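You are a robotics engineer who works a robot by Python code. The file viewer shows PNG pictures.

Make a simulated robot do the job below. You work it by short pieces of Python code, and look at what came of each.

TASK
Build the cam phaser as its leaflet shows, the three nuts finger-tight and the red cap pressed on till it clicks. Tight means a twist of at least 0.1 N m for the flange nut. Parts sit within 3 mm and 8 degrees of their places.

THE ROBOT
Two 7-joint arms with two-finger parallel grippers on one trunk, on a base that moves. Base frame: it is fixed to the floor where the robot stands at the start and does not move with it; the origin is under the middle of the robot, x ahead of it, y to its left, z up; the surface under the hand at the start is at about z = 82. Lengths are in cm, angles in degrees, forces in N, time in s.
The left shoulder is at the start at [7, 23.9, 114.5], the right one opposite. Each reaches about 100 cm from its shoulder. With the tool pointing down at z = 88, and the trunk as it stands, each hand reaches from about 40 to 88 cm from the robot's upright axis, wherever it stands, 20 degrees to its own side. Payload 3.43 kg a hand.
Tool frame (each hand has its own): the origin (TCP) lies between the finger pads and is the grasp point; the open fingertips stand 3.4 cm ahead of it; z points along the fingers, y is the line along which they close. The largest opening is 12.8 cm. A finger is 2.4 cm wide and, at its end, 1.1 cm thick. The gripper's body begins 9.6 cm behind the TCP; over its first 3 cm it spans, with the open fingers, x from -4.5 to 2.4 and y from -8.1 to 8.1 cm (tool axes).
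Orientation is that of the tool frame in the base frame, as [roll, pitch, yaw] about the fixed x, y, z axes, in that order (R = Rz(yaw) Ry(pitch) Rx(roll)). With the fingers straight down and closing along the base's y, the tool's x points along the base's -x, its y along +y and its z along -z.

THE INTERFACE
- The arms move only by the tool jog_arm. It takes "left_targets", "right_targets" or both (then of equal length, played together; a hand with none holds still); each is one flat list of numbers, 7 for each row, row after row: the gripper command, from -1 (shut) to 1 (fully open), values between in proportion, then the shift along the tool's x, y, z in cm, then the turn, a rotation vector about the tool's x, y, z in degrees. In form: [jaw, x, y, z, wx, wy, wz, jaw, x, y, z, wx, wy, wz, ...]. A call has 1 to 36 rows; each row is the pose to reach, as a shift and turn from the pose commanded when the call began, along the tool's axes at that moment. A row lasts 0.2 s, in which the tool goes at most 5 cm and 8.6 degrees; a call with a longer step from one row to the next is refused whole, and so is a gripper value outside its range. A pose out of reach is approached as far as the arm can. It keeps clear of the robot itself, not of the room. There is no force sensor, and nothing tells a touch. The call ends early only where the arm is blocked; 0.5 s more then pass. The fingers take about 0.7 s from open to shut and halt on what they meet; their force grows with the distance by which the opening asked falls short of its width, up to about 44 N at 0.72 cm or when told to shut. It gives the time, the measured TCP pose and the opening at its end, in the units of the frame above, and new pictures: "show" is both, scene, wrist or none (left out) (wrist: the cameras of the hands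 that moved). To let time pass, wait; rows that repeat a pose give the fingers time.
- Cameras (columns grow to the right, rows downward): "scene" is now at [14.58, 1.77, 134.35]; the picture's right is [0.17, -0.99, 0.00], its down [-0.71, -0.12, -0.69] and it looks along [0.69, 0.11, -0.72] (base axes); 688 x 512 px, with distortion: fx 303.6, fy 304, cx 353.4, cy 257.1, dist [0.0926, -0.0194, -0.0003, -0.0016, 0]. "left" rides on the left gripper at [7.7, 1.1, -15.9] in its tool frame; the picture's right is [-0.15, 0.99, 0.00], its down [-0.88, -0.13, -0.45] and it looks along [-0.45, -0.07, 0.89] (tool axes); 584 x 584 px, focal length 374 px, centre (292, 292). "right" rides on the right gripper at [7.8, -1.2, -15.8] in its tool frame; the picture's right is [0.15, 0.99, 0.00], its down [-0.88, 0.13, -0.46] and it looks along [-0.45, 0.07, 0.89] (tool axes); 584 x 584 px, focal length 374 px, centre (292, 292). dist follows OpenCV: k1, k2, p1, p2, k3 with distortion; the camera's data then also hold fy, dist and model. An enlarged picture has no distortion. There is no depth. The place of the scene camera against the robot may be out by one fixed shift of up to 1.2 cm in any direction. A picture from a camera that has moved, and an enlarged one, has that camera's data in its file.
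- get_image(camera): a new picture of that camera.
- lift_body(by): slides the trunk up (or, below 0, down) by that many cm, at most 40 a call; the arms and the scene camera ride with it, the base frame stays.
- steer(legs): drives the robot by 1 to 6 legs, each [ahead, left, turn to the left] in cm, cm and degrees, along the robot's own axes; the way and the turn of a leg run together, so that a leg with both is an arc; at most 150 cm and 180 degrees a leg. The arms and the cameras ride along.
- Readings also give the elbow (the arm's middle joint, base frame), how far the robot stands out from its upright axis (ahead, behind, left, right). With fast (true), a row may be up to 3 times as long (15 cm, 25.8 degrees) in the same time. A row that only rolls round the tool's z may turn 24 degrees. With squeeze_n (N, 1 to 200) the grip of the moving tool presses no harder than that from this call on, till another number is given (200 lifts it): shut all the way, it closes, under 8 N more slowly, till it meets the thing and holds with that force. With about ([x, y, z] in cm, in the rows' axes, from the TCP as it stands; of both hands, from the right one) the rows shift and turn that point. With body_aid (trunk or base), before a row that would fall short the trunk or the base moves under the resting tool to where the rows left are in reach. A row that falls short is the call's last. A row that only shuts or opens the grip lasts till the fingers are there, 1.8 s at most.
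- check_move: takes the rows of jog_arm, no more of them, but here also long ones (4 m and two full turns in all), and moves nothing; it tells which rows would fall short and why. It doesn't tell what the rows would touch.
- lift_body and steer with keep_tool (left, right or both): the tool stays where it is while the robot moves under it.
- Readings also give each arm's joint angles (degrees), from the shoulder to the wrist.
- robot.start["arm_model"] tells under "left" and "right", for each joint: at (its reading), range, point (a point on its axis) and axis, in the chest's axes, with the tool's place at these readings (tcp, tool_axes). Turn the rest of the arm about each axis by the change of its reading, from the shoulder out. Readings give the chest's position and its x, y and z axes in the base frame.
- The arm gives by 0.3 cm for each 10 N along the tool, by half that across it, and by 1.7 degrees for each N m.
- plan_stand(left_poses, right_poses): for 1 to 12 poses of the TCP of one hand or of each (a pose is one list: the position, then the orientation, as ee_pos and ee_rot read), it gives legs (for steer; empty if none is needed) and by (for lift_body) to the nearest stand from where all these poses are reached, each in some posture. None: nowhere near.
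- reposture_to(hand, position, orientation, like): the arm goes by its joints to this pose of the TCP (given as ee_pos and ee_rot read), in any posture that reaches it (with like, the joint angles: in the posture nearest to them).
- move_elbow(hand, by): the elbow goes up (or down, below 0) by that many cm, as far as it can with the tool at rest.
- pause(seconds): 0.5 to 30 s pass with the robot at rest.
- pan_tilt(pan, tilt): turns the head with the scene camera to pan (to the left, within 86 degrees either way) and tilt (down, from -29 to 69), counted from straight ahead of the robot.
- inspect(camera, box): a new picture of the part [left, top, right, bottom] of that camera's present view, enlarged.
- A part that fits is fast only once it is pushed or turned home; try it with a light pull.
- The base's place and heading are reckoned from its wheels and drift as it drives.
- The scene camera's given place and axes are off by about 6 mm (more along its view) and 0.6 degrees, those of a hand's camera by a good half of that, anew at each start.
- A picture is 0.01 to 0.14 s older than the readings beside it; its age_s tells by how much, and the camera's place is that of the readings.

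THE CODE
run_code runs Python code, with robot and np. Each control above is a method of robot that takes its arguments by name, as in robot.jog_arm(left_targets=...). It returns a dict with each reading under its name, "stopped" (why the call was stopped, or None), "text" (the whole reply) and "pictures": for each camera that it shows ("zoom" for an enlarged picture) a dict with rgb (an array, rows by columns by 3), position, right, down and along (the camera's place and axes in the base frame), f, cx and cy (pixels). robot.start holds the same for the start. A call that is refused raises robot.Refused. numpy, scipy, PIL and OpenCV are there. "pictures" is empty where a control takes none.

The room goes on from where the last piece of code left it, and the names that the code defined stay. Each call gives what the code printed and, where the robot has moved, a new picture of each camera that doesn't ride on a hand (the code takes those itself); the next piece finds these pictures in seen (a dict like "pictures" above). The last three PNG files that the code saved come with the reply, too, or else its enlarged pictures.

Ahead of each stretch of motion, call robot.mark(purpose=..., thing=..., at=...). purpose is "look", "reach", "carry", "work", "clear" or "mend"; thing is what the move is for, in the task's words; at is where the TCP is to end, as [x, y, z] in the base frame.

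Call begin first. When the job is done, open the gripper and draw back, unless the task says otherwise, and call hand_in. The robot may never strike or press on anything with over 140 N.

Request:
begin()

```text
The code runs in /workdir/runs/start0.
clock: 0.0
left_ee_pos: [35.95, 47.64, 106.66]
left_ee_rot: [-179.9, 0.0, -179.8]
left_gripper_width: 12.84
left_joint angles: [14.2, 118.9, -6.9, 127.9, 117.5, -79.7, 30.0]
left_elbow: [5.08, 61.95, 134.84]
right_ee_pos: [44.19, 0.51, 110.97]
right_ee_rot: [180.0, 0.0, 180.0]
right_gripper_width: 12.81
right_joint angles: [98.4, 13.0, -65.7, 112.6, -71.5, 110.4, -75.3]
right_elbow: [48.87, -30.89, 121.8]
trunk travel left (down, up): [-62.5, 31.5]
robot x, y, heading: [0.35, -0.31, -0.1]
stands out: [56.4, 29.9, 70.6, 37.9]
chest position: [0.37, 0.04, 114.52]
chest axes: [[1.0, 0.0, -0.0029], [0.0, 1.0, -0.0017], [0.0029, 0.0017, 1.0]]
head pan, tilt: [9.5, 45.8]
at 0 s; pictures: scene
```

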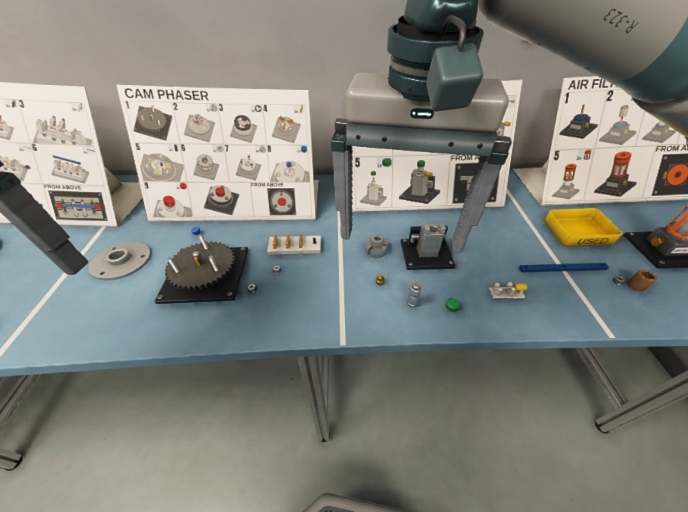

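```python
import cv2
from PIL import Image
def save(p,name):
    Image.fromarray(p['rgb'] if isinstance(p,dict) else p).save(name)
r=robot.inspect(camera='scene',box=[110,75,330,230]); z=r['pictures']['zoom']; save(z,'a.png'); print(r['text'])
r=robot.inspect(camera='scene',box=[70,200,340,330]); z2=r['pictures']['zoom']; save(z2,'b.png'); print(r['text'])
print(robot.start.keys()); print(robot.start['arm_model']); print({k:v for k,v in z.items() if k!='rgb'}, z['rgb'].shape)
```

```text
3.29 times; it has an f, cx and cy of its own
2.72 times; it has an f, cx and cy of its own
dict_keys(['stopped', 'text', 'clock', 'left_ee_pos', 'left_ee_rot', 'left_gripper_width', 'left_joint angles', 'left_elbow', 'right_ee_pos', 'right_ee_rot', 'right_gripper_width', 'right_joint angles', 'right_elbow', 'trunk travel left (down, up)', 'robot x, y, heading', 'stands out', 'chest position', 'chest axes', 'head pan, tilt', 'pictures', 'arm_model'])
{'left': {'at': [14.16, 118.87, -6.92, 127.87, 117.51, -79.75, 30.03], 'range': [[-66.0, 170.0], [-23.0, 147.0], [-147.0, 147.0], [2.0, 144.0], [-164.0, 164.0], [-115.0, 115.0], [-172.0, 172.0]], 'point': [[6.66, 16.13, 0.08], [6.66, 23.74, 0.1], [5.13, 34.99, 6.13], [4.77, 61.41, 20.67], [15.63, 58.49, 20.29], [35.16, 47.25, 16.29], [35.19, 47.26, 10.79]], 'axis': [[0.0, -1.0, -0.0017], [0.9689, -0.0004, 0.2475], [0.1195, -0.8749, -0.4693], [0.0985, 0.4808, -0.8713], [-0.8533, 0.4913, 0.1747], [-0.4997, -0.8662, -0.0044], [-0.0051, -0.0021, 1.0]], 'slides': [False, False, False, False, False, False, False], 'tcp': [35.28, 47.3, -7.31], 'tool_axes': [[-1.0, -0.0009, -0.0051], [-0.0009, 1.0, 0.0021], [0.0051, 0.0021, -1.0]]}, 'right': {'at': [98.38, 13.01, -65.68, 112.57, -71.5, 110.43, -75.32], 'range': [[-66.0, 170.0], [-23.0, 147.0], [-147.0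, 147.0], [2.0, 144.0], [-164.0, 164.0], [-115.0, 115.0], [-172.0, 172.0]], 'point': [[6.66, -16.53, 0.03], [6.66, -24.14, 0.01], [19.05, -27.04, 1.87], [48.4, -30.9, 7.64], [48.91, -20.72, 12.39], [43.44, 0.01, 20.41], [43.46, 0.03, 14.91]], 'axis': [[0.0, -1.0, -0.0017], [0.1487, 0.0017, -0.9889], [0.9635, -0.2254, 0.1445], [-0.2272, -0.4028, 0.8867], [-0.2391, 0.9057, 0.3502], [-0.9673, -0.2534, -0.005], [0.0045, 0.0024, -1.0]], 'slides': [False, False, False, False, False, False, False], 'tcp': [43.54, 0.07, -3.19], 'tool_axes': [[-1.0, 0.0001, -0.0045], [0.0, 1.0, 0.0024], [0.0045, 0.0024, -1.0]]}}
{'position': array([ 14.58,   1.77, 134.35]), 'right': array([ 0.1652, -0.9863,  0.0012]), 'down': array([-0.7092, -0.1197, -0.6947]), 'along': array([ 0.6853,  0.1139, -0.7193]), 'f': 999.8, 'cx': 762.1, 'cy': 587.7, 'age_s': 0.08} (510, 688, 3)
at 0 s; pictures: a.png, b.png
```

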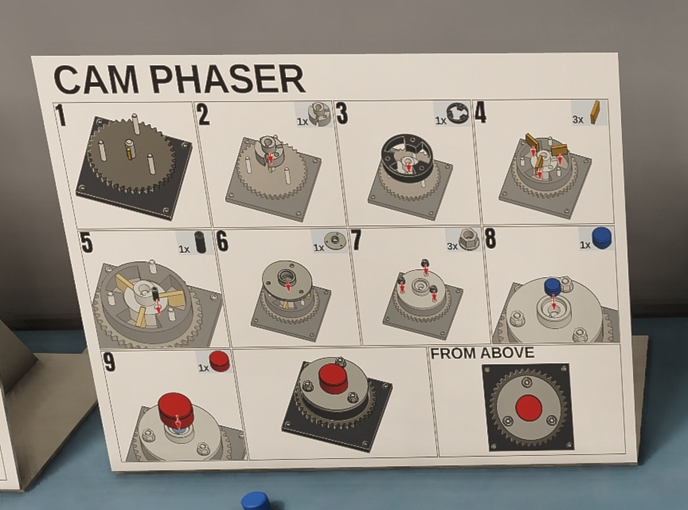

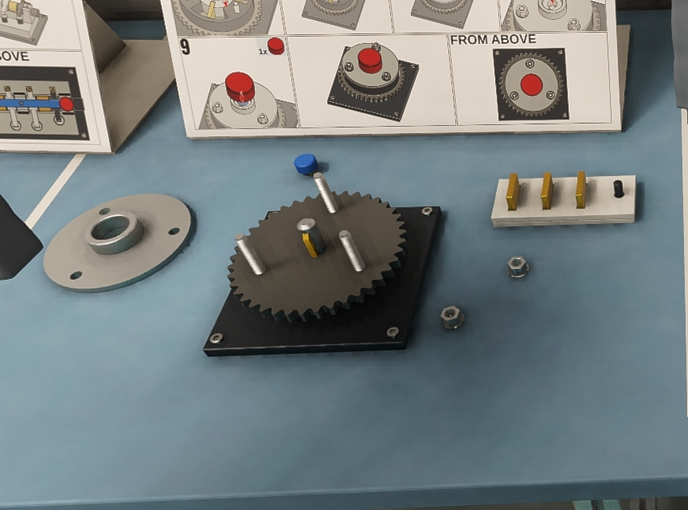

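```python
ims=[]
for box in [[122,100,222,175],[205,100,305,175],[125,140,225,215],[215,140,315,215]]:
    ims.append(robot.inspect(camera='scene',box=box)['pictures']['zoom']['rgb'])
print([i.shape for i in ims])
save(np.vstack([np.hstack(ims[:2]),np.hstack(ims[2:])]),'a.png')
L=robot.get_image(camera='left')['pictures']['left']; save(L,'b.png')
R_=robot.get_image(camera='right')['pictures']['right']; save(R_,'c.png')
print({k:v for k,v in L.items() if k!='rgb'})
```

```text
[(510, 688, 3), (510, 688, 3), (510, 688, 3), (510, 688, 3)]
{'position': array([ 28.18,  48.9 , 122.5 ]), 'right': array([ 0.1461,  0.9893, -0.0012]), 'down': array([ 0.8812, -0.1296,  0.4546]), 'along': array([ 0.4496, -0.0674, -0.8907]), 'f': 373.6, 'cx': 292.0, 'cy': 292.0, 'age_s': 0.083}
at 0 s; pictures: a.png, b.png, c.png
```

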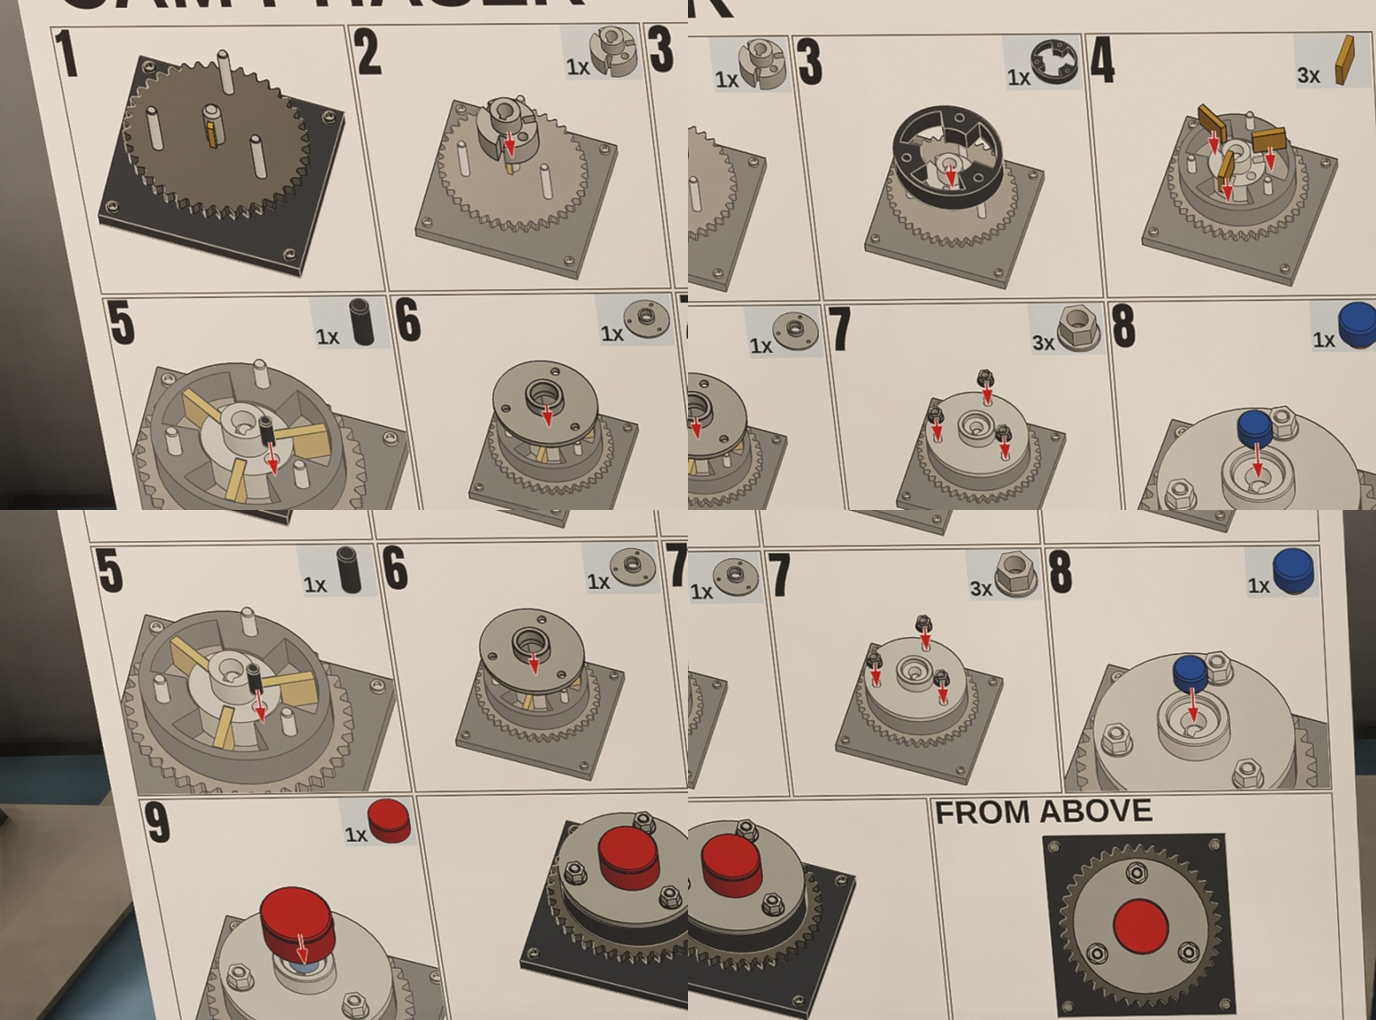

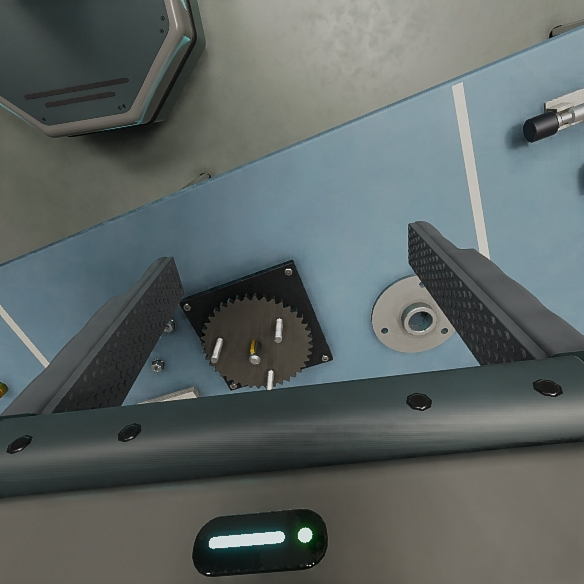

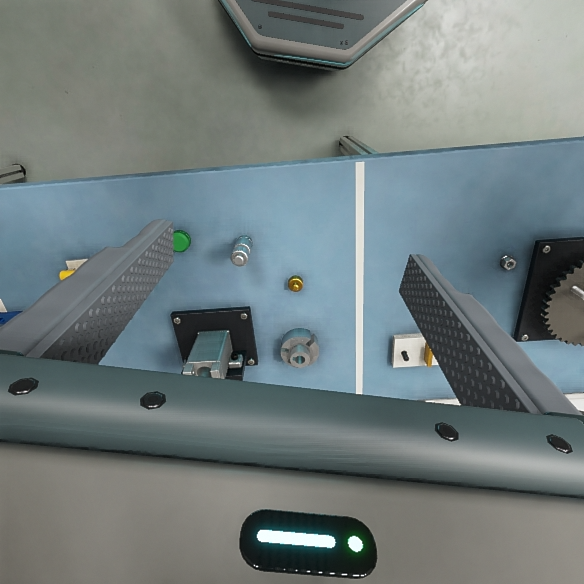

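```python
ims=[]
for box in [[330,190,520,330],[500,190,688,330],[0,170,140,275],[330,80,520,220]]:
    ims.append(robot.inspect(camera='scene',box=box)['pictures']['zoom']['rgb'])
print([i.shape for i in ims])
def grid(ims,n=2):
    h=max(i.shape[0] for i in ims); w=max(i.shape[1] for i in ims)
    ims=[np.pad(i,((0,h-i.shape[0]),(0,w-i.shape[1]),(0,0))) for i in ims]
    while len(ims)%n: ims.append(np.zeros_like(ims[0]))
    return np.vstack([np.hstack(ims[k:k+n]) for k in range(0,len(ims),n)])
save(grid(ims),'a.png')
S0=robot.get_image(camera='scene')['pictures']['scene']
print({k:v for k,v in S0.items() if k!='rgb'})
```

```text
[(510, 688, 3), (510, 688, 3), (510, 688, 3), (510, 688, 3)]
{'position': array([ 14.58,   1.77, 134.35]), 'right': array([ 0.1652, -0.9863,  0.0012]), 'down': array([-0.7092, -0.1197, -0.6947]), 'along': array([ 0.6853,  0.1139, -0.7193]), 'f': 303.6, 'cx': 353.4, 'cy': 257.1, 'fy': 304.0, 'dist': array([ 0.0926, -0.0194, -0.0003, -0.0016,  0.    ]), 'model': 'radial', 'age_s': 0.08}
at 0 s; pictures: a.png
```

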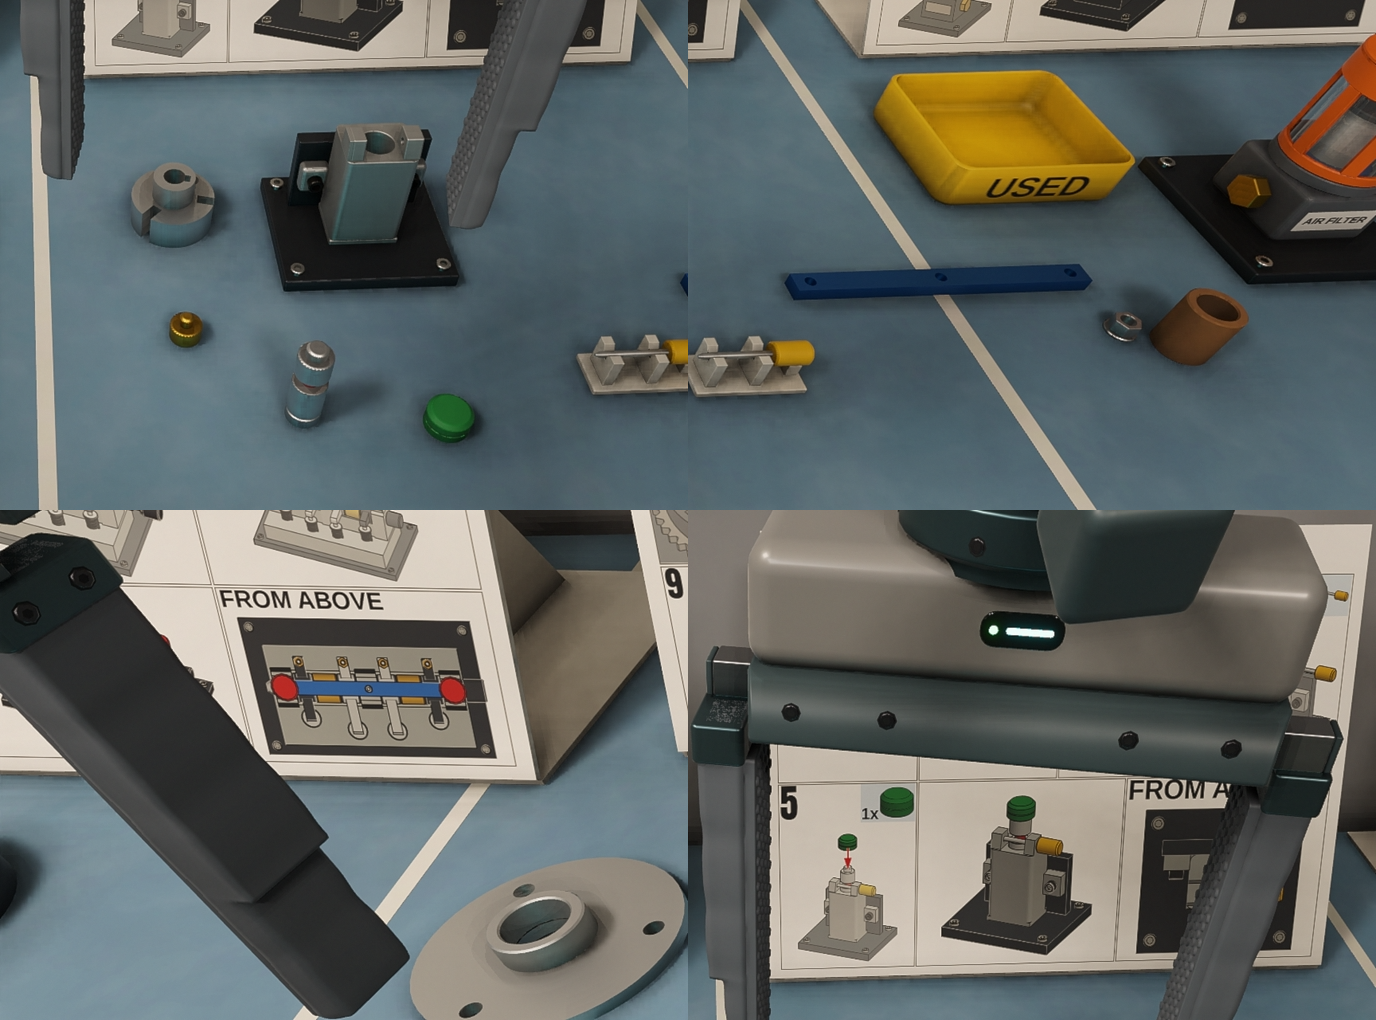

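```python
robot.mark(purpose='look',thing='cam phaser parts on the bench',at=[35.95,47.64,106.66])
r=robot.pan_tilt(pan=52,tilt=42); print(r['text'])
S1=r['pictures']['scene']
```

```text
clock: 1.5
left_ee_pos: [35.99, 47.63, 106.64]
left_ee_rot: [-179.9, -0.1, -179.8]
left_gripper_width: 12.84
left_joint angles: [14.0, 118.8, -6.8, 127.8, 117.6, -79.7, 30.0]
left_elbow: [5.08, 61.95, 134.84]
right_ee_pos: [44.22, 0.51, 110.99]
right_ee_rot: [180.0, 0.0, 180.0]
right_gripper_width: 12.81
right_joint angles: [98.4, 13.0, -65.7, 112.4, -71.5, 110.5, -75.4]
right_elbow: [48.87, -30.89, 121.8]
trunk travel left (down, up): [-62.5, 31.5]
robot x, y, heading: [0.35, -0.31, -0.1]
stands out: [56.4, 29.9, 70.6, 37.8]
chest position: [0.37, 0.04, 114.52]
chest axes: [[1.0, 0.0, -0.0029], [0.0, 1.0, -0.0018], [0.0029, 0.0018, 1.0]]
head pan, tilt: [52.0, 42.1]
at 1 s; pictures: scene
```

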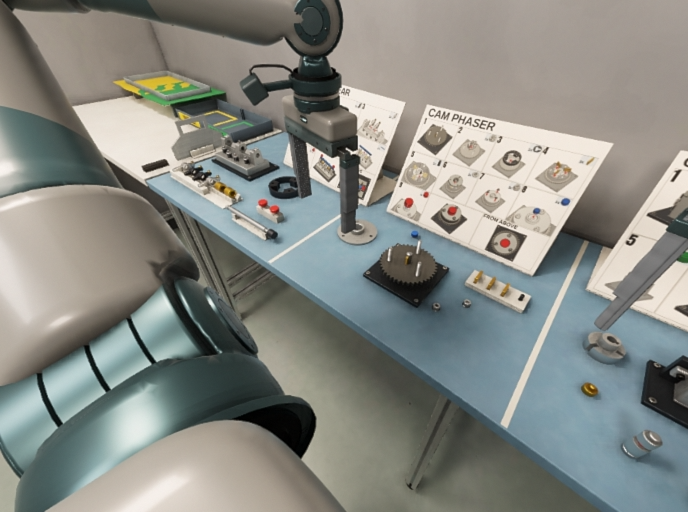

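```python
Z1=[]
for box in [[150,120,330,255],[225,160,325,235],[325,205,545,325],[100,50,290,190]]:
    Z1.append(robot.inspect(camera='scene',box=box)['pictures']['zoom'])
save(grid([z['rgb'] for z in Z1]),'a.png')
```

```text
at 1 s; pictures: a.png
```

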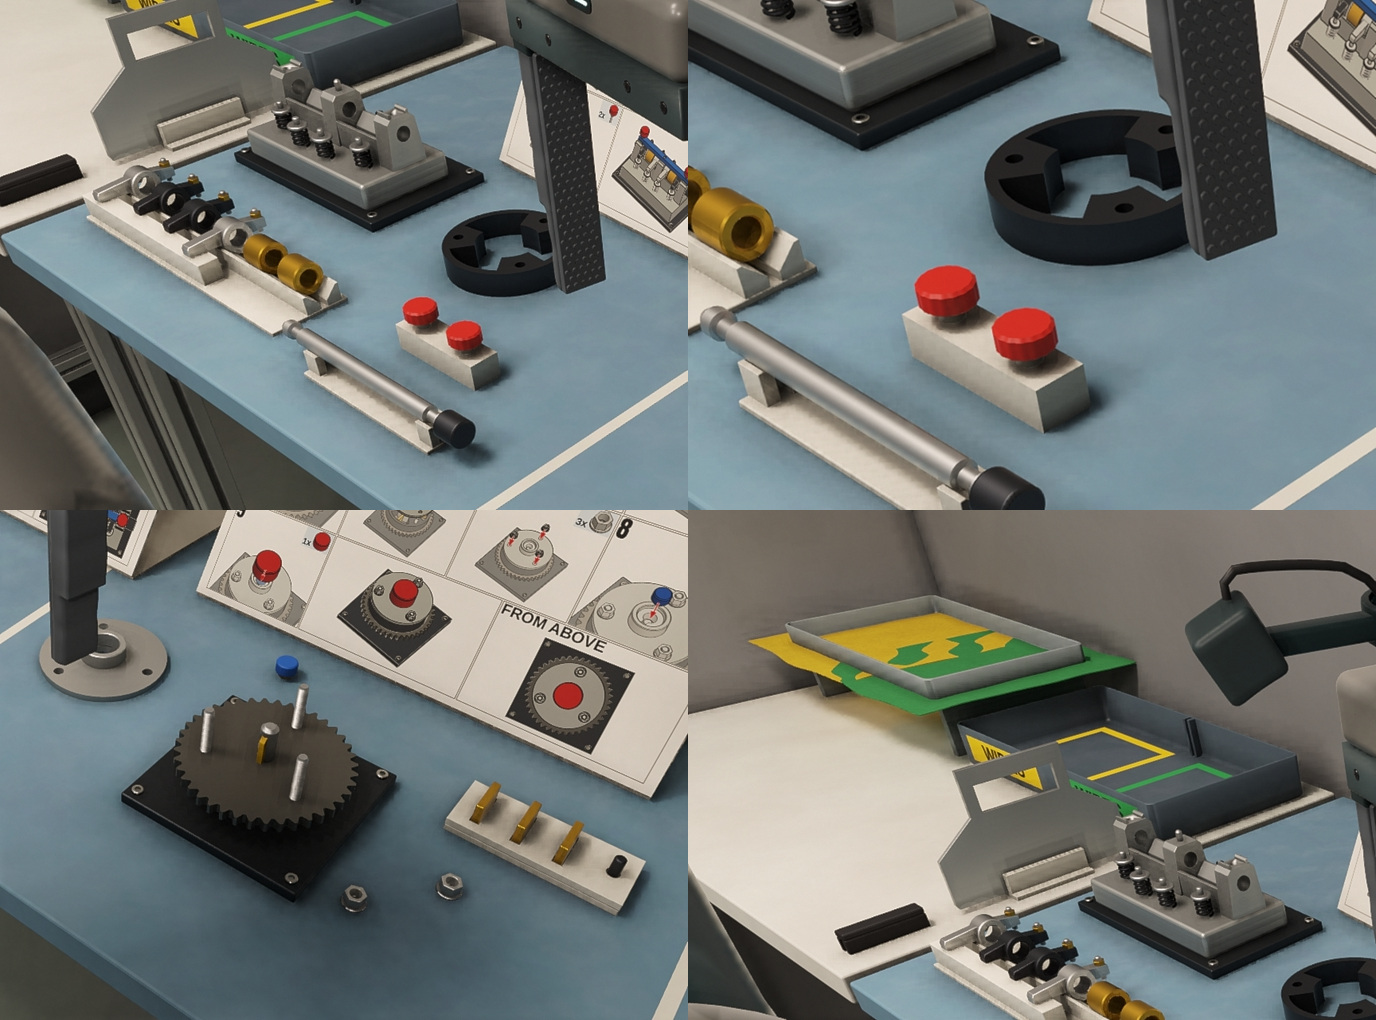

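```python
robot.mark(purpose='look',thing='red cap',at=[44.2,0.5,111.0])
r=robot.pan_tilt(pan=-38,tilt=45); print(r['text'])
S2=r['pictures']['scene']
```

```text
clock: 3.5
left_ee_pos: [35.99, 47.63, 106.64]
left_ee_rot: [-179.9, -0.1, -179.8]
left_gripper_width: 12.84
left_joint angles: [14.0, 118.8, -6.8, 127.8, 117.6, -79.7, 30.0]
left_elbow: [5.08, 61.95, 134.84]
right_ee_pos: [44.23, 0.51, 110.99]
right_ee_rot: [180.0, 0.0, 180.0]
right_gripper_width: 12.81
right_joint angles: [98.4, 13.0, -65.7, 112.4, -71.5, 110.5, -75.4]
right_elbow: [48.87, -30.89, 121.8]
trunk travel left (down, up): [-62.5, 31.5]
robot x, y, heading: [0.35, -0.31, -0.1]
stands out: [56.4, 29.9, 70.6, 37.8]
chest position: [0.37, 0.04, 114.52]
chest axes: [[1.0, 0.0, -0.0029], [0.0, 1.0, -0.0017], [0.0029, 0.0017, 1.0]]
head pan, tilt: [-38.0, 45.1]
at 4 s; pictures: scene
```

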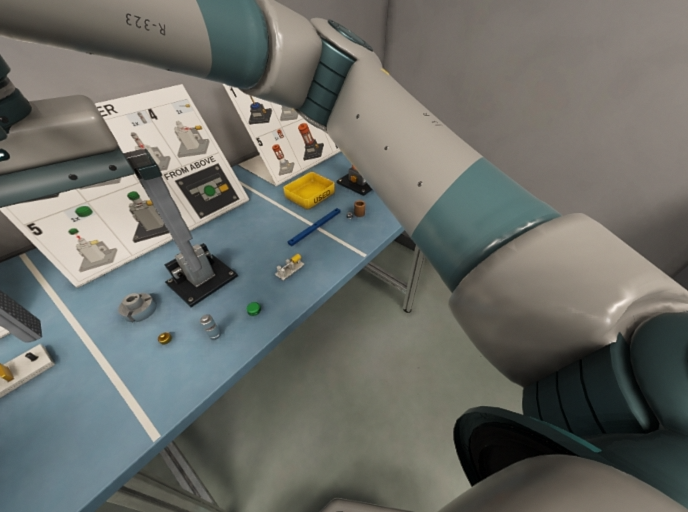

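```python
Z2=[]
for box in [[270,140,430,260],[100,230,280,365],[110,275,170,335]]:
    Z2.append(robot.inspect(camera='scene',box=box)['pictures']['zoom'])
save(grid([z['rgb'] for z in Z2]),'a.png')
def ray(p,u,v):
    if 'dist' in p and p.get('dist') is not None:
        K=np.array([[p['f'],0,p['cx']],[0,p.get('fy',p['f']),p['cy']],[0,0,1]])
        x,y=cv2.undistortPoints(np.array([[[u,v]]],float),K,np.array(p['dist']))[0,0]
    else:
        x,y=(u-p['cx'])/p['f'],(v-p['cy'])/p['f']
    d=np.array(p['along'])+x*np.array(p['right'])+y*np.array(p['down'])
    return np.array(p['position'],float),d/np.linalg.norm(d)
def onz(p,u,v,z):
    o,d=ray(p,u,v); return o+d*(z-o[2])/d[2]
def proj(p,P):
    P=np.asarray(P,float); q=P-np.array(p['position'])
    x=q@np.array(p['right']);y=q@np.array(p['down']);w=q@np.array(p['along'])
    x=x/w;y=y/w
    if 'dist' in p and p.get('dist') is not None:
        k1,k2,p1,p2,k3=p['dist'];r2=x*x+y*y;s=1+k1*r2+k2*r2**2+k3*r2**3
        x,y=x*s+2*p1*x*y+p2*(r2+2*x*x),y*s+p1*(r2+2*y*y)+2*p2*x*y
    return np.stack([p['cx']+p['f']*x,p['cy']+p.get('fy',p['f'])*y],-1)
def tri(obs):
    A=np.zeros((3,3));b=np.zeros(3);rs=[]
    for p,u,v in obs:
        o,d=ray(p,u,v);M=np.eye(3)-np.outer(d,d);A+=M;b+=M@o;rs.append((o,M))
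    P=np.linalg.solve(A,b)
    return P,[round(float(np.linalg.norm(M@(P-o))),3) for o,M in rs]
np.set_printoptions(precision=2,suppress=True,linewidth=160)
print('screw FL',tri([(S0,159,296),(L,288,271)]))
print('screw FR',tri([(S0,232,293),(L,188,307),(R_,546,249)]))
print('rotor',tri([(S0,378,239),(R_,299,358),(S2,134,300)]))
for n,p,u,v,zz in [('rotor',S0,377,247,83),('nut3',S0,619,281,82.5),('nut1',S0,252,288,82.5),('nut2',S0,276,269,82.5),('cover',S0,119,260,82.5),('blue',S0,196,231,82.5),('shaft',S0,197,255,87),('stator',S1,285,187,83),('edge',S0,342,352,82),('edge',S0,0,372,82),('edge',S0,680,339,82),('pin',S0,314,240,84),('vane',S0,274,242,84),('leaf',S0,148,221,82),('leaf',S0,316,219,82),('airf',S0,670,250,84)]:
    print(n,onz(p,u,v,zz))
```

```text
screw FL (array([45.17, 45.88, 84.1 ]), [0.268, 0.268])
screw FR (array([48.36, 32.96, 83.1 ]), [0.559, 0.208, 0.458])
rotor (array([65.77,  4.51, 87.34]), [0.167, 0.095, 0.182])
rotor [67.81  4.81 83.  ]
nut3 [ 66.39 -46.42  82.5 ]
nut1 [51.33 29.83 82.5 ]
nut2 [57.35 26.69 82.5 ]
cover [54.33 61.66 82.5 ]
blue [66.38 50.55 82.5 ]
shaft [54.76 42.19 87.  ]
stator [49.92 94.76 83.  ]
edge [40.34  8.12 82.  ]
edge [28.87 62.98 82.  ]
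edge [ 54.04 -51.37  82.  ]
pin [66.65 20.14 84.  ]
vane [64.34 29.38 84.  ]
leaf [68.4  64.62 82.  ]
leaf [76.94 22.45 82.  ]
airf [ 76.32 -58.97  84.  ]
at 4 s; pictures: a.png
```

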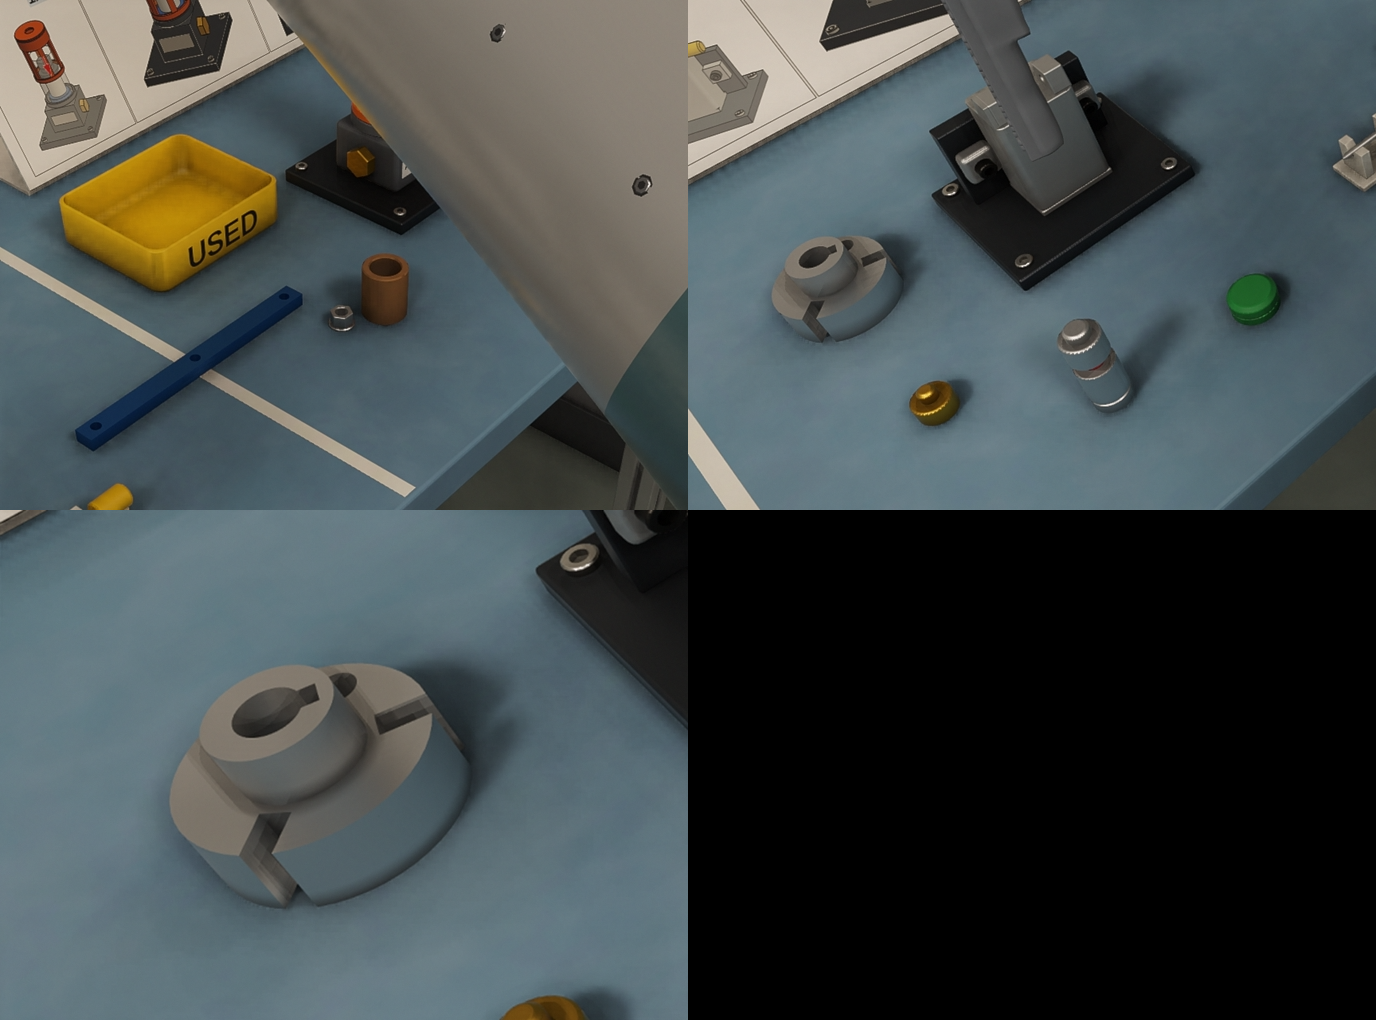

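```python
from scipy.spatial.transform import Rotation as Rot
from scipy.optimize import least_squares
def zoom(cam,u,v,s):
    h=s/2
    W,H=(688,512) if cam=='scene' else (584,584)
    hv=h*H/W
    u=min(max(u,h),W-h); v=min(max(v,hv),H-hv)
    r=robot.inspect(camera=cam,box=[int(round(u-h)),int(round(v-hv)),int(round(u+h)),int(round(v+hv))])
    z=r['pictures']['zoom']; z['cam']=cam
    return z
zl0=zoom('left',257,335,170); zl1=zoom('left',250,345,98); zr0=zoom('right',299,348,70); zl2=zoom('left',415,315,98)
save(grid([zl0['rgb'],zl1['rgb'],zr0['rgb'],zl2['rgb']]),'a.png')
print({k:v for k,v in zl0.items() if k!='rgb'},zl0['rgb'].shape)
r=robot.get_image(camera='left'); print(r.keys()); print(r['text'])
print(onz(S0,325,440,0), onz(S0,10,462,0), onz(S0,603,428,0))
```

```text
{'position': array([ 28.16,  48.82, 122.56]), 'right': array([ 0.15,  0.99, -0.  ]), 'down': array([ 0.88, -0.13,  0.45]), 'along': array([ 0.45, -0.07, -0.89]), 'f': 1283.4, 'cx': 412.2, 'cy': 144.3, 'age_s': 0.103, 'cam': 'left'} (584, 584, 3)
dict_keys(['stopped', 'text', 'taken', 'pictures'])
taken
[45.15 17.65  0.  ] [ 23.8  125.35   0.  ] [ 68.8  -86.47   0.  ]
at 4 s; pictures: a.png
```

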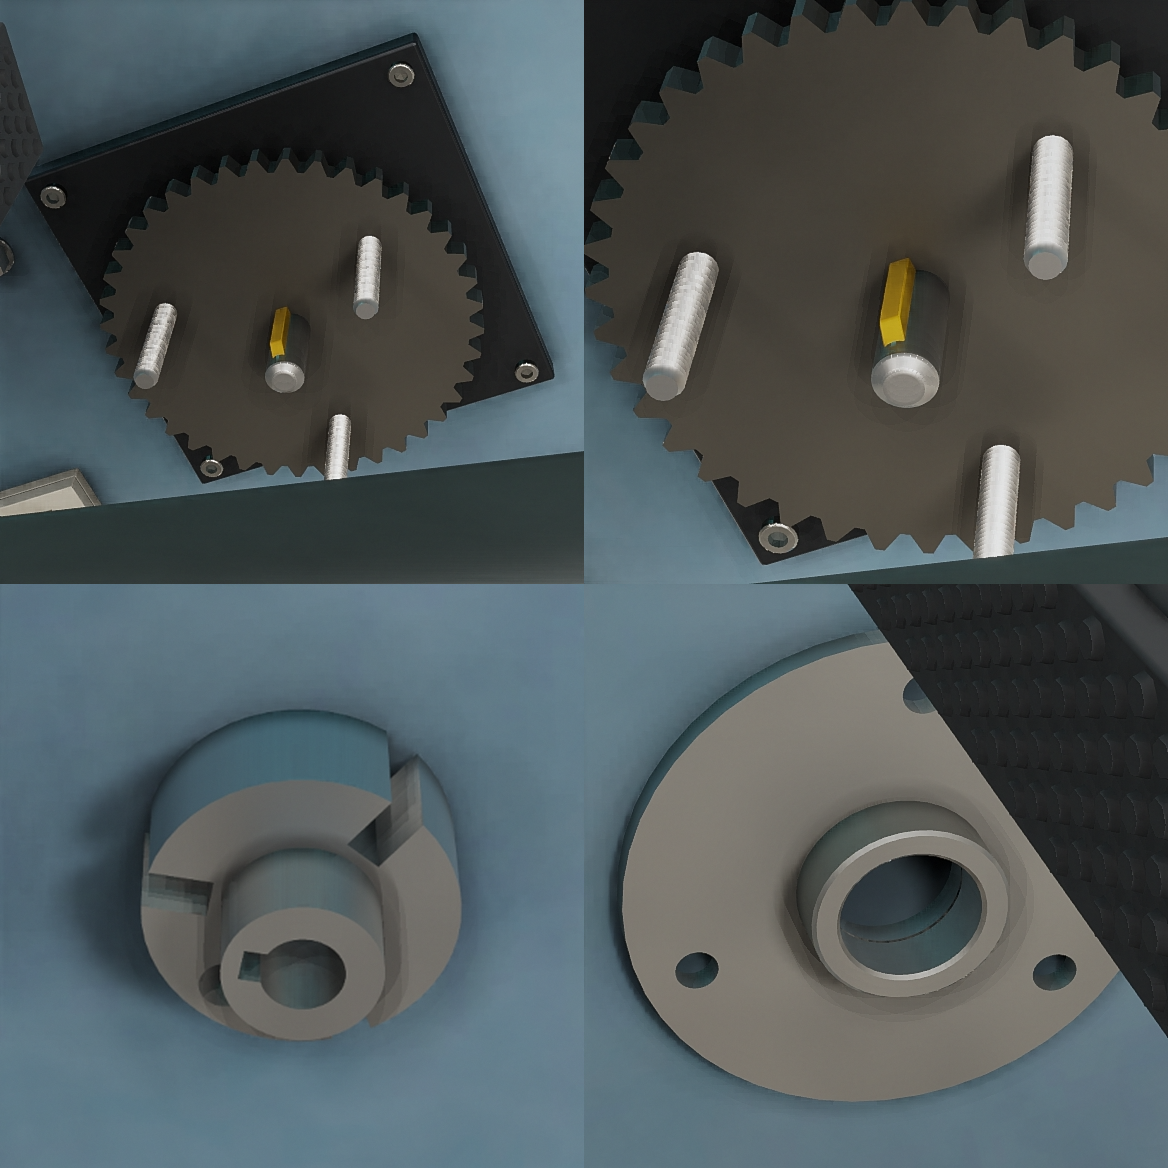

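```python
print([repr(robot.start[k]) for k in ['left_ee_pos','left_ee_rot','right_ee_pos','right_ee_rot']], robot.start['pictures'].keys())
print({k:(v.tolist() if hasattr(v,'tolist') else v) for k,v in zl0.items() if k!='rgb'})
print({k:(v.tolist() if hasattr(v,'tolist') else v) for k,v in zr0.items() if k!='rgb'})
FT={}
FT['l1']=zoom('left',160,285,98);FT['l2']=zoom('left',430,250,98);FT['r1']=zoom('right',150,245,98);FT['r2']=zoom('right',425,285,98)
save(grid([FT[k]['rgb'] for k in FT]),'a.png')
try:
    c=robot.check_move(right_targets=[1,0,0,0,0,0,0]); print(c)
except Exception as e: print(e)
```

```text
['[35.95, 47.64, 106.66]', '[-179.9, 0.0, -179.8]', '[44.19, 0.51, 110.97]', '[180.0, 0.0, 180.0]'] dict_keys(['scene', 'right', 'left'])
{'position': [28.16, 48.82, 122.56], 'right': [0.1473, 0.9891, -0.0027], 'down': [0.8815, -0.13, 0.4541], 'along': [0.4488, -0.0693, -0.891], 'f': 1283.4, 'cx': 412.2, 'cy': 144.3, 'age_s': 0.103, 'cam': 'left'}
{'position': [36.52, -0.63, 126.81], 'right': [-0.145, 0.9894, -0.0011], 'down': [0.8826, 0.1298, 0.4519], 'along': [0.4472, 0.0645, -0.8921], 'f': 3116.9, 'cx': 233.6, 'cy': -175.2, 'age_s': 0.106, 'cam': 'right'}
{'stopped': None, 'text': 'every row is in reach', 'every row is in reach': '', 'pictures': {}}
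at 4 s; pictures: scene, a.png
```

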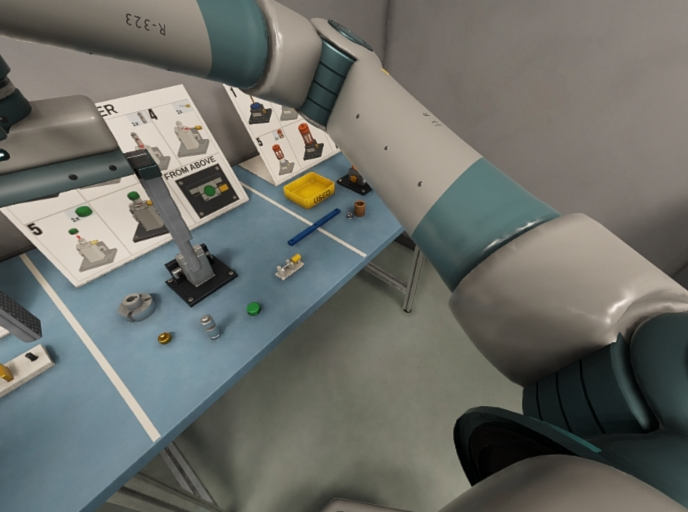

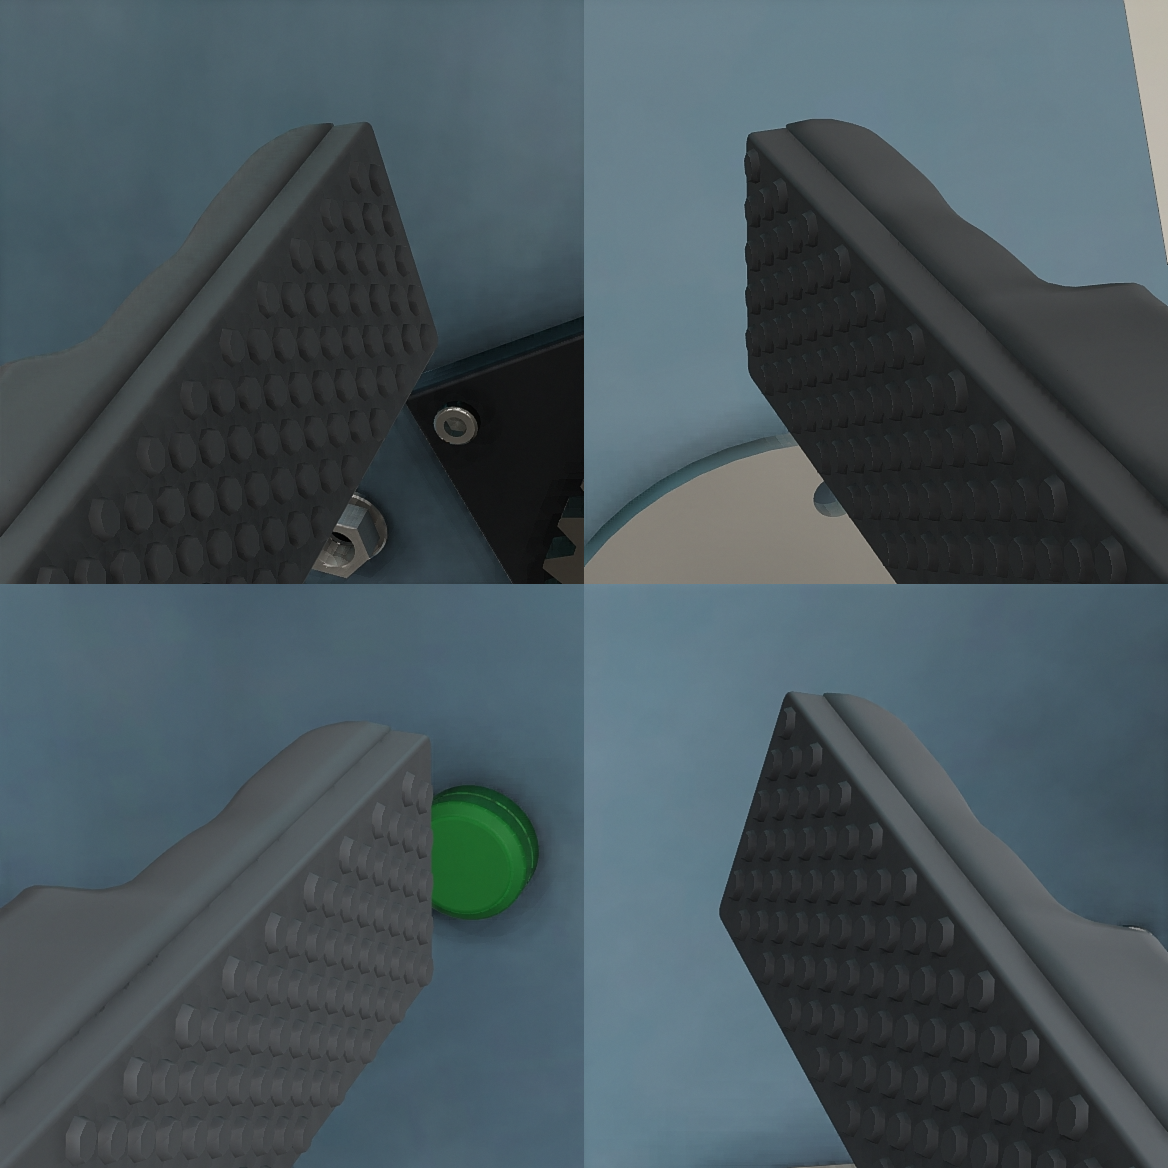

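```python
def Rrpy(e): return Rot.from_euler('xyz',e,degrees=True).as_matrix()
def camR(p):
    M=np.array([p['right'],p['down'],p['along']],float).T
    U,_,Vt=np.linalg.svd(M); return U@Vt
MOUNT={}
for h,pp,pos,rot in [('left',[(L,robot.start['left_ee_pos'],robot.start['left_ee_rot']),(zl0,[35.99,47.63,106.64],[-179.9,-0.1,-179.8])],0,0),('right',[(R_,robot.start['right_ee_pos'],robot.start['right_ee_rot']),(zr0,[44.23,0.51,110.99],[180,0,180])],0,0)]:
    ts=[];Rs=[]
    for p,pos,rot in pp:
        Rt=Rrpy(rot); t=Rt.T@(np.array(p['position'])-pos); Rc=Rt.T@camR(p); ts.append(t);Rs.append(Rc)
        print(h,t,np.round(Rc.T,4).tolist())
    MOUNT[h]=(np.mean(ts,0),Rot.from_matrix(Rs).mean().as_matrix())
FTO={'left':[(FT['l1'],371,121,1,-1),(FT['l1'],439,342,-1,-1),(FT['l2'],163,132,1,1),(FT['l2'],165,373,-1,1)],
     'right':[(FT['r1'],430,152,1,-1),(FT['r1'],433,396,-1,-1),(FT['r2'],204,106,1,1),(FT['r2'],135,328,-1,1)]}
for h in FTO:
    t,Rc=MOUNT[h]
    for p,u,v,sx,sy in FTO[h]:
        d=Rc@np.array([(u-p['cx'])/p['f'],(v-p['cy'])/p['f'],1]); P=t+d*(3.4-t[2])/d[2]; print(h,sx,sy,P)
# rotor
print(tri([(zr0,303,390),(Z2[2],266,202)]))
print(tri([(zr0,381,281),(Z2[2],290,302)]))
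print(tri([(zr0,388,147),(Z2[2],315,397)]))
print(tri([(zr0,148,289),(Z2[2],432,202)]))
```

```text
left [  7.77   1.26 -15.84] [[-0.1495, 0.9888, -0.0006], [-0.8808, -0.1335, -0.4544], [-0.4493, -0.0675, 0.8908]]
left [  7.85   1.19 -15.91] [[-0.1507, 0.9886, 0.0007], [-0.8802, -0.1339, -0.4554], [-0.4501, -0.0693, 0.8903]]
right [  7.74  -1.14 -15.8 ] [[0.1464, 0.9892, 0.0012], [-0.8817, 0.131, -0.4533], [-0.4485, 0.0653, 0.8914]]
right [  7.71  -1.14 -15.82] [[0.145, 0.9894, 0.0011], [-0.8826, 0.1298, -0.4519], [-0.4472, 0.0645, 0.8921]]
left 1 -1 [ 1.25 -6.41  3.4 ]
left -1 -1 [-1.08 -6.43  3.4 ]
left 1 1 [1.2  6.45 3.4 ]
left -1 1 [-1.14  6.45  3.4 ]
right 1 -1 [ 1.28 -6.54  3.4 ]
right -1 -1 [-1.07 -6.5   3.4 ]
right 1 1 [1.35 6.32 3.4 ]
right -1 1 [-0.96  6.32  3.4 ]
(array([65.29,  4.57, 88.23]), [0.038, 0.038])
(array([65.07,  5.62, 85.46]), [0.277, 0.277])
(array([63.19,  5.74, 84.38]), [0.006, 0.006])
(array([65.11,  2.08, 86.37]), [0.074, 0.074])
at 4 s; pictures: none, as the robot has not moved
```

```python
def Rof(s): # s: x,y,z,psi,tx,ty,opening
    return Rot.from_rotvec([s[4],s[5],0],degrees=True).as_matrix()@Rrpy([180,0,180+s[3]])
def state_from(pos,rot,w,near=0):
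    R=Rrpy(rot); zt=-R[:,2]
    ax=np.cross([0,0,1],zt); n=np.linalg.norm(ax); rv=ax/n*np.degrees(np.arcsin(n)) if n>1e-9 else np.zeros(3)
    R0=Rot.from_rotvec(-rv,degrees=True).as_matrix()@R
    psi=np.degrees(np.arctan2(-R0[1,0],-R0[0,0])); psi=near+(psi-near+180)%360-180
    return np.array([*pos,psi,rv[0],rv[1],w])
CMD={'left':np.array([35.97,47.63,106.65,0.2,0,0,12.8]),'right':np.array([44.21,0.51,110.98,0,0,0,12.8])}
LAST={'r':r}
def meas(h,r=None):
    r=r or LAST['r']; return state_from(r[h+'_ee_pos'],r[h+'_ee_rot'],r[h+'_gripper_width'],CMD[h][3])
def traj(s0,wps,blend=0.5):
    dt=0.01; pts=[s0.copy()]; cur=s0.copy()
    for w in wps:
        n=cur.copy()
        if 'p' in w: n[:3]=w['p']
        if 'd' in w: n[:3]=cur[:3]+np.array(w['d'])
        if 'z' in w: n[2]=w['z']
        if 'psi' in w: n[3]=w['psi']
        if 'tilt' in w: n[4:6]=w['tilt']
        if 'w' in w: n[6]=w['w']
        T=max(np.linalg.norm(n[:3]-cur[:3])/w.get('v',22),np.linalg.norm(n[3:6]-cur[3:6])/w.get('om',40),abs(n[6]-cur[6])/16,w.get('t',0.02))
        k=int(np.ceil(T/dt)); pts+=[cur+(n-cur)*(i+1)/k for i in range(k)]; cur=n
    P=np.array(pts); m=max(1,int(blend/dt))
    Pp=np.vstack([np.repeat(P[:1],m-1,0),P,np.repeat(P[-1:],m-1,0)])
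    ker=np.hanning(m+2)[1:-1]; ker/=ker.sum()
    Q=np.stack([np.convolve(Pp[:,j],ker,'valid') for j in range(7)],1)
    N=int(np.ceil((len(Q)-1)*dt/0.2-1e-9)); idx=np.round(np.linspace(0,len(Q)-1,N+1)).astype(int)[1:]
    out=Q[idx]; out[-1]=cur; return out
def rows_of(s0,S):
    R0=Rof(s0); out=[]
    for s in S:
        d=R0.T@(s[:3]-s0[:3]); rv=Rot.from_matrix(R0.T@Rof(s)).as_rotvec(degrees=True)
        out+=[float(np.clip(s[6]/6.4-1,-1,1)),*[round(float(x),4) for x in d],*[round(float(x),4) for x in rv]]
    return out
def report(r,hs=('left','right')):
    for h in hs:
        m=meas(h,r); print(h,'meas',m,'err',(m-CMD[h])[:6],'J',r[h+'_joint angles'])
    print('t',r['clock'],'stopped',r['stopped'],'chest',r['chest position'])
def move(left=None,right=None,blend=0.5,check=False,quiet=False,**kw):
    T={h:traj(CMD[h],w,blend) for h,w in (('left',left),('right',right)) if w}
    n=max(len(t) for t in T.values())
    T={h:np.vstack([t,np.repeat(t[-1:],n-len(t),0)]) for h,t in T.items()}
    if check:
        st=int(np.ceil(n/36)); c=robot.check_move(**{h+'_targets':rows_of(CMD[h],T[h][::-1][::st][::-1]) for h in T}); print(n,'rows:',c['text']); return c
    for k in range(0,n,36):
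        r=robot.jog_arm(**{h+'_targets':rows_of(CMD[h],T[h][k:k+36]) for h in T},**kw)
        for h in T: CMD[h]=T[h][k:k+36][-1].copy()
        LAST['r']=r
        if r['stopped'] or 'short' in r['text']:
            print('!!!',r['text']); break
    if not quiet: report(r,list(T))
    return r
c=move(right=[dict(p=[65.3,4.6,97.5],psi=55,w=6)],check=True)
c=move(right=[dict(p=[65.3,4.6,97.5],psi=55,w=6),dict(z=87.5)],check=True)
if 'every row' in c['text']:
    robot.mark(purpose='reach',thing='rotor',at=[65.3,4.6,88])
    r=move(right=[dict(p=[65.3,4.6,97.5],psi=55,w=6)])
    print(r['text'])
    p=robot.get_image(camera='right')['pictures']['right']; RA=p
    u,v=proj(p,[65.3,4.6,85]); zr1=zoom('right',u,v,110)
    save(grid([p['rgb'],zr1['rgb']]),'a.png')
```

```text
10 rows: every row is in reach
12 rows: every row is in reach
right meas [65.15  4.38 97.58 55.2  -0.3   0.09  6.  ] err [-0.15 -0.22  0.08  0.2  -0.3   0.09] J [93.9, 6.8, -85.1, 75.4, -87.6, 96.3, -166.1]
t 7.2 stopped None chest [0.36, 0.31, 114.38]
clock: 7.2
left_ee_pos: [35.99, 47.62, 106.64]
left_ee_rot: [-179.9, -0.1, -179.8]
left_gripper_width: 12.84
left_joint angles: [14.1, 118.9, -6.8, 127.8, 117.7, -79.8, 30.0]
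left_elbow: [5.13, 61.7, 135.08]
right_ee_pos: [65.15, 4.38, 97.58]
right_ee_rot: [-179.9, -0.3, -124.8]
right_gripper_width: 6.0
right_joint angles: [93.9, 6.8, -85.1, 75.4, -87.6, 96.3, -166.1]
right_elbow: [49.36, -25.72, 117.68]
right joints allow a turn about the tool's z of: [340.0, 0.0]
trunk travel left (down, up): [-62.5, 31.5]
robot x, y, heading: [0.35, -0.31, -0.1]
stands out: [71.9, 29.9, 70.6, 32.7]
chest position: [0.36, 0.31, 114.38]
chest axes: [[1.0, 0.0, -0.0033], [0.0, 1.0, -0.0019], [0.0033, 0.0019, 1.0]]
head pan, tilt: [-38.0, 45.1]
at 7 s; pictures: scene, a.png
```

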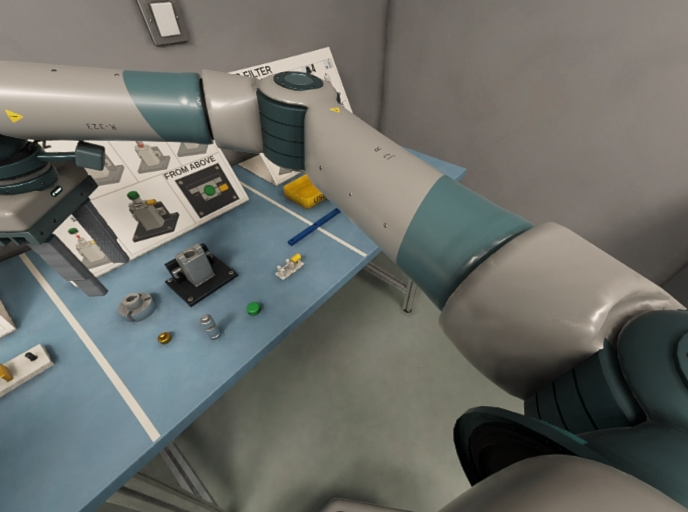

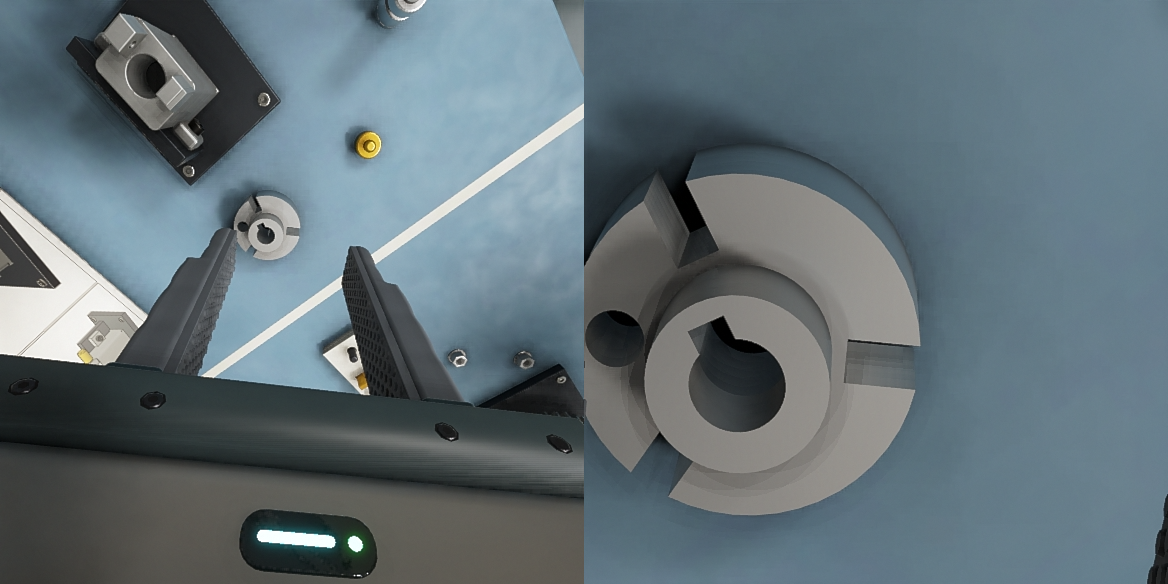

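```python
zr1b=zoom('right',267,226,90); save(zr1b,'a.png')
print('bore',tri([(zr0,303,390),(zr1,737-584,384)]))
print('slot inner corner',tri([(zr0,381,281),(zr1,845-584,384)]),tri([(zr0,347,262),(zr1,847-584,340)]))
print('slot outer',tri([(zr0,390,220),(zr1,919-584,346)]),tri([(zr0,423,240),(zr1,914-584,390)]))
print('slot2 outer top',tri([(zr0,148,289),(zr1,686-584,181)]))
print('brass',tri([(R_,296,287),(RA,371,146)]),'screws',tri([(R_,247,320),(RA,264,100)]),tri([(R_,253,361),(RA,189,171)]))
print('nut',tri([(R_,509,265),(RA,525,361)]))
```

```text
bore (array([67.8 ,  5.02, 84.81]), [0.058, 0.058])
slot inner corner (array([66.63,  6.22, 83.12]), [0.046, 0.046]) (array([66.26,  5.57, 83.22]), [0.05, 0.05])
slot outer (array([65.28,  6.14, 83.27]), [0.045, 0.045]) (array([65.68,  6.78, 83.14]), [0.039, 0.039])
slot2 outer top (array([67.32,  2.3 , 83.18]), [0.07, 0.07])
brass (array([57.66,  2.88, 82.98]), [0.102, 0.102]) screws (array([63.45, -3.23, 83.28]), [0.361, 0.361]) (array([71.55, -1.62, 81.5 ]), [0.217, 0.217])
nut (array([50.83, 29.62, 82.19]), [0.115, 0.115])
at 7 s; pictures: a.png
```

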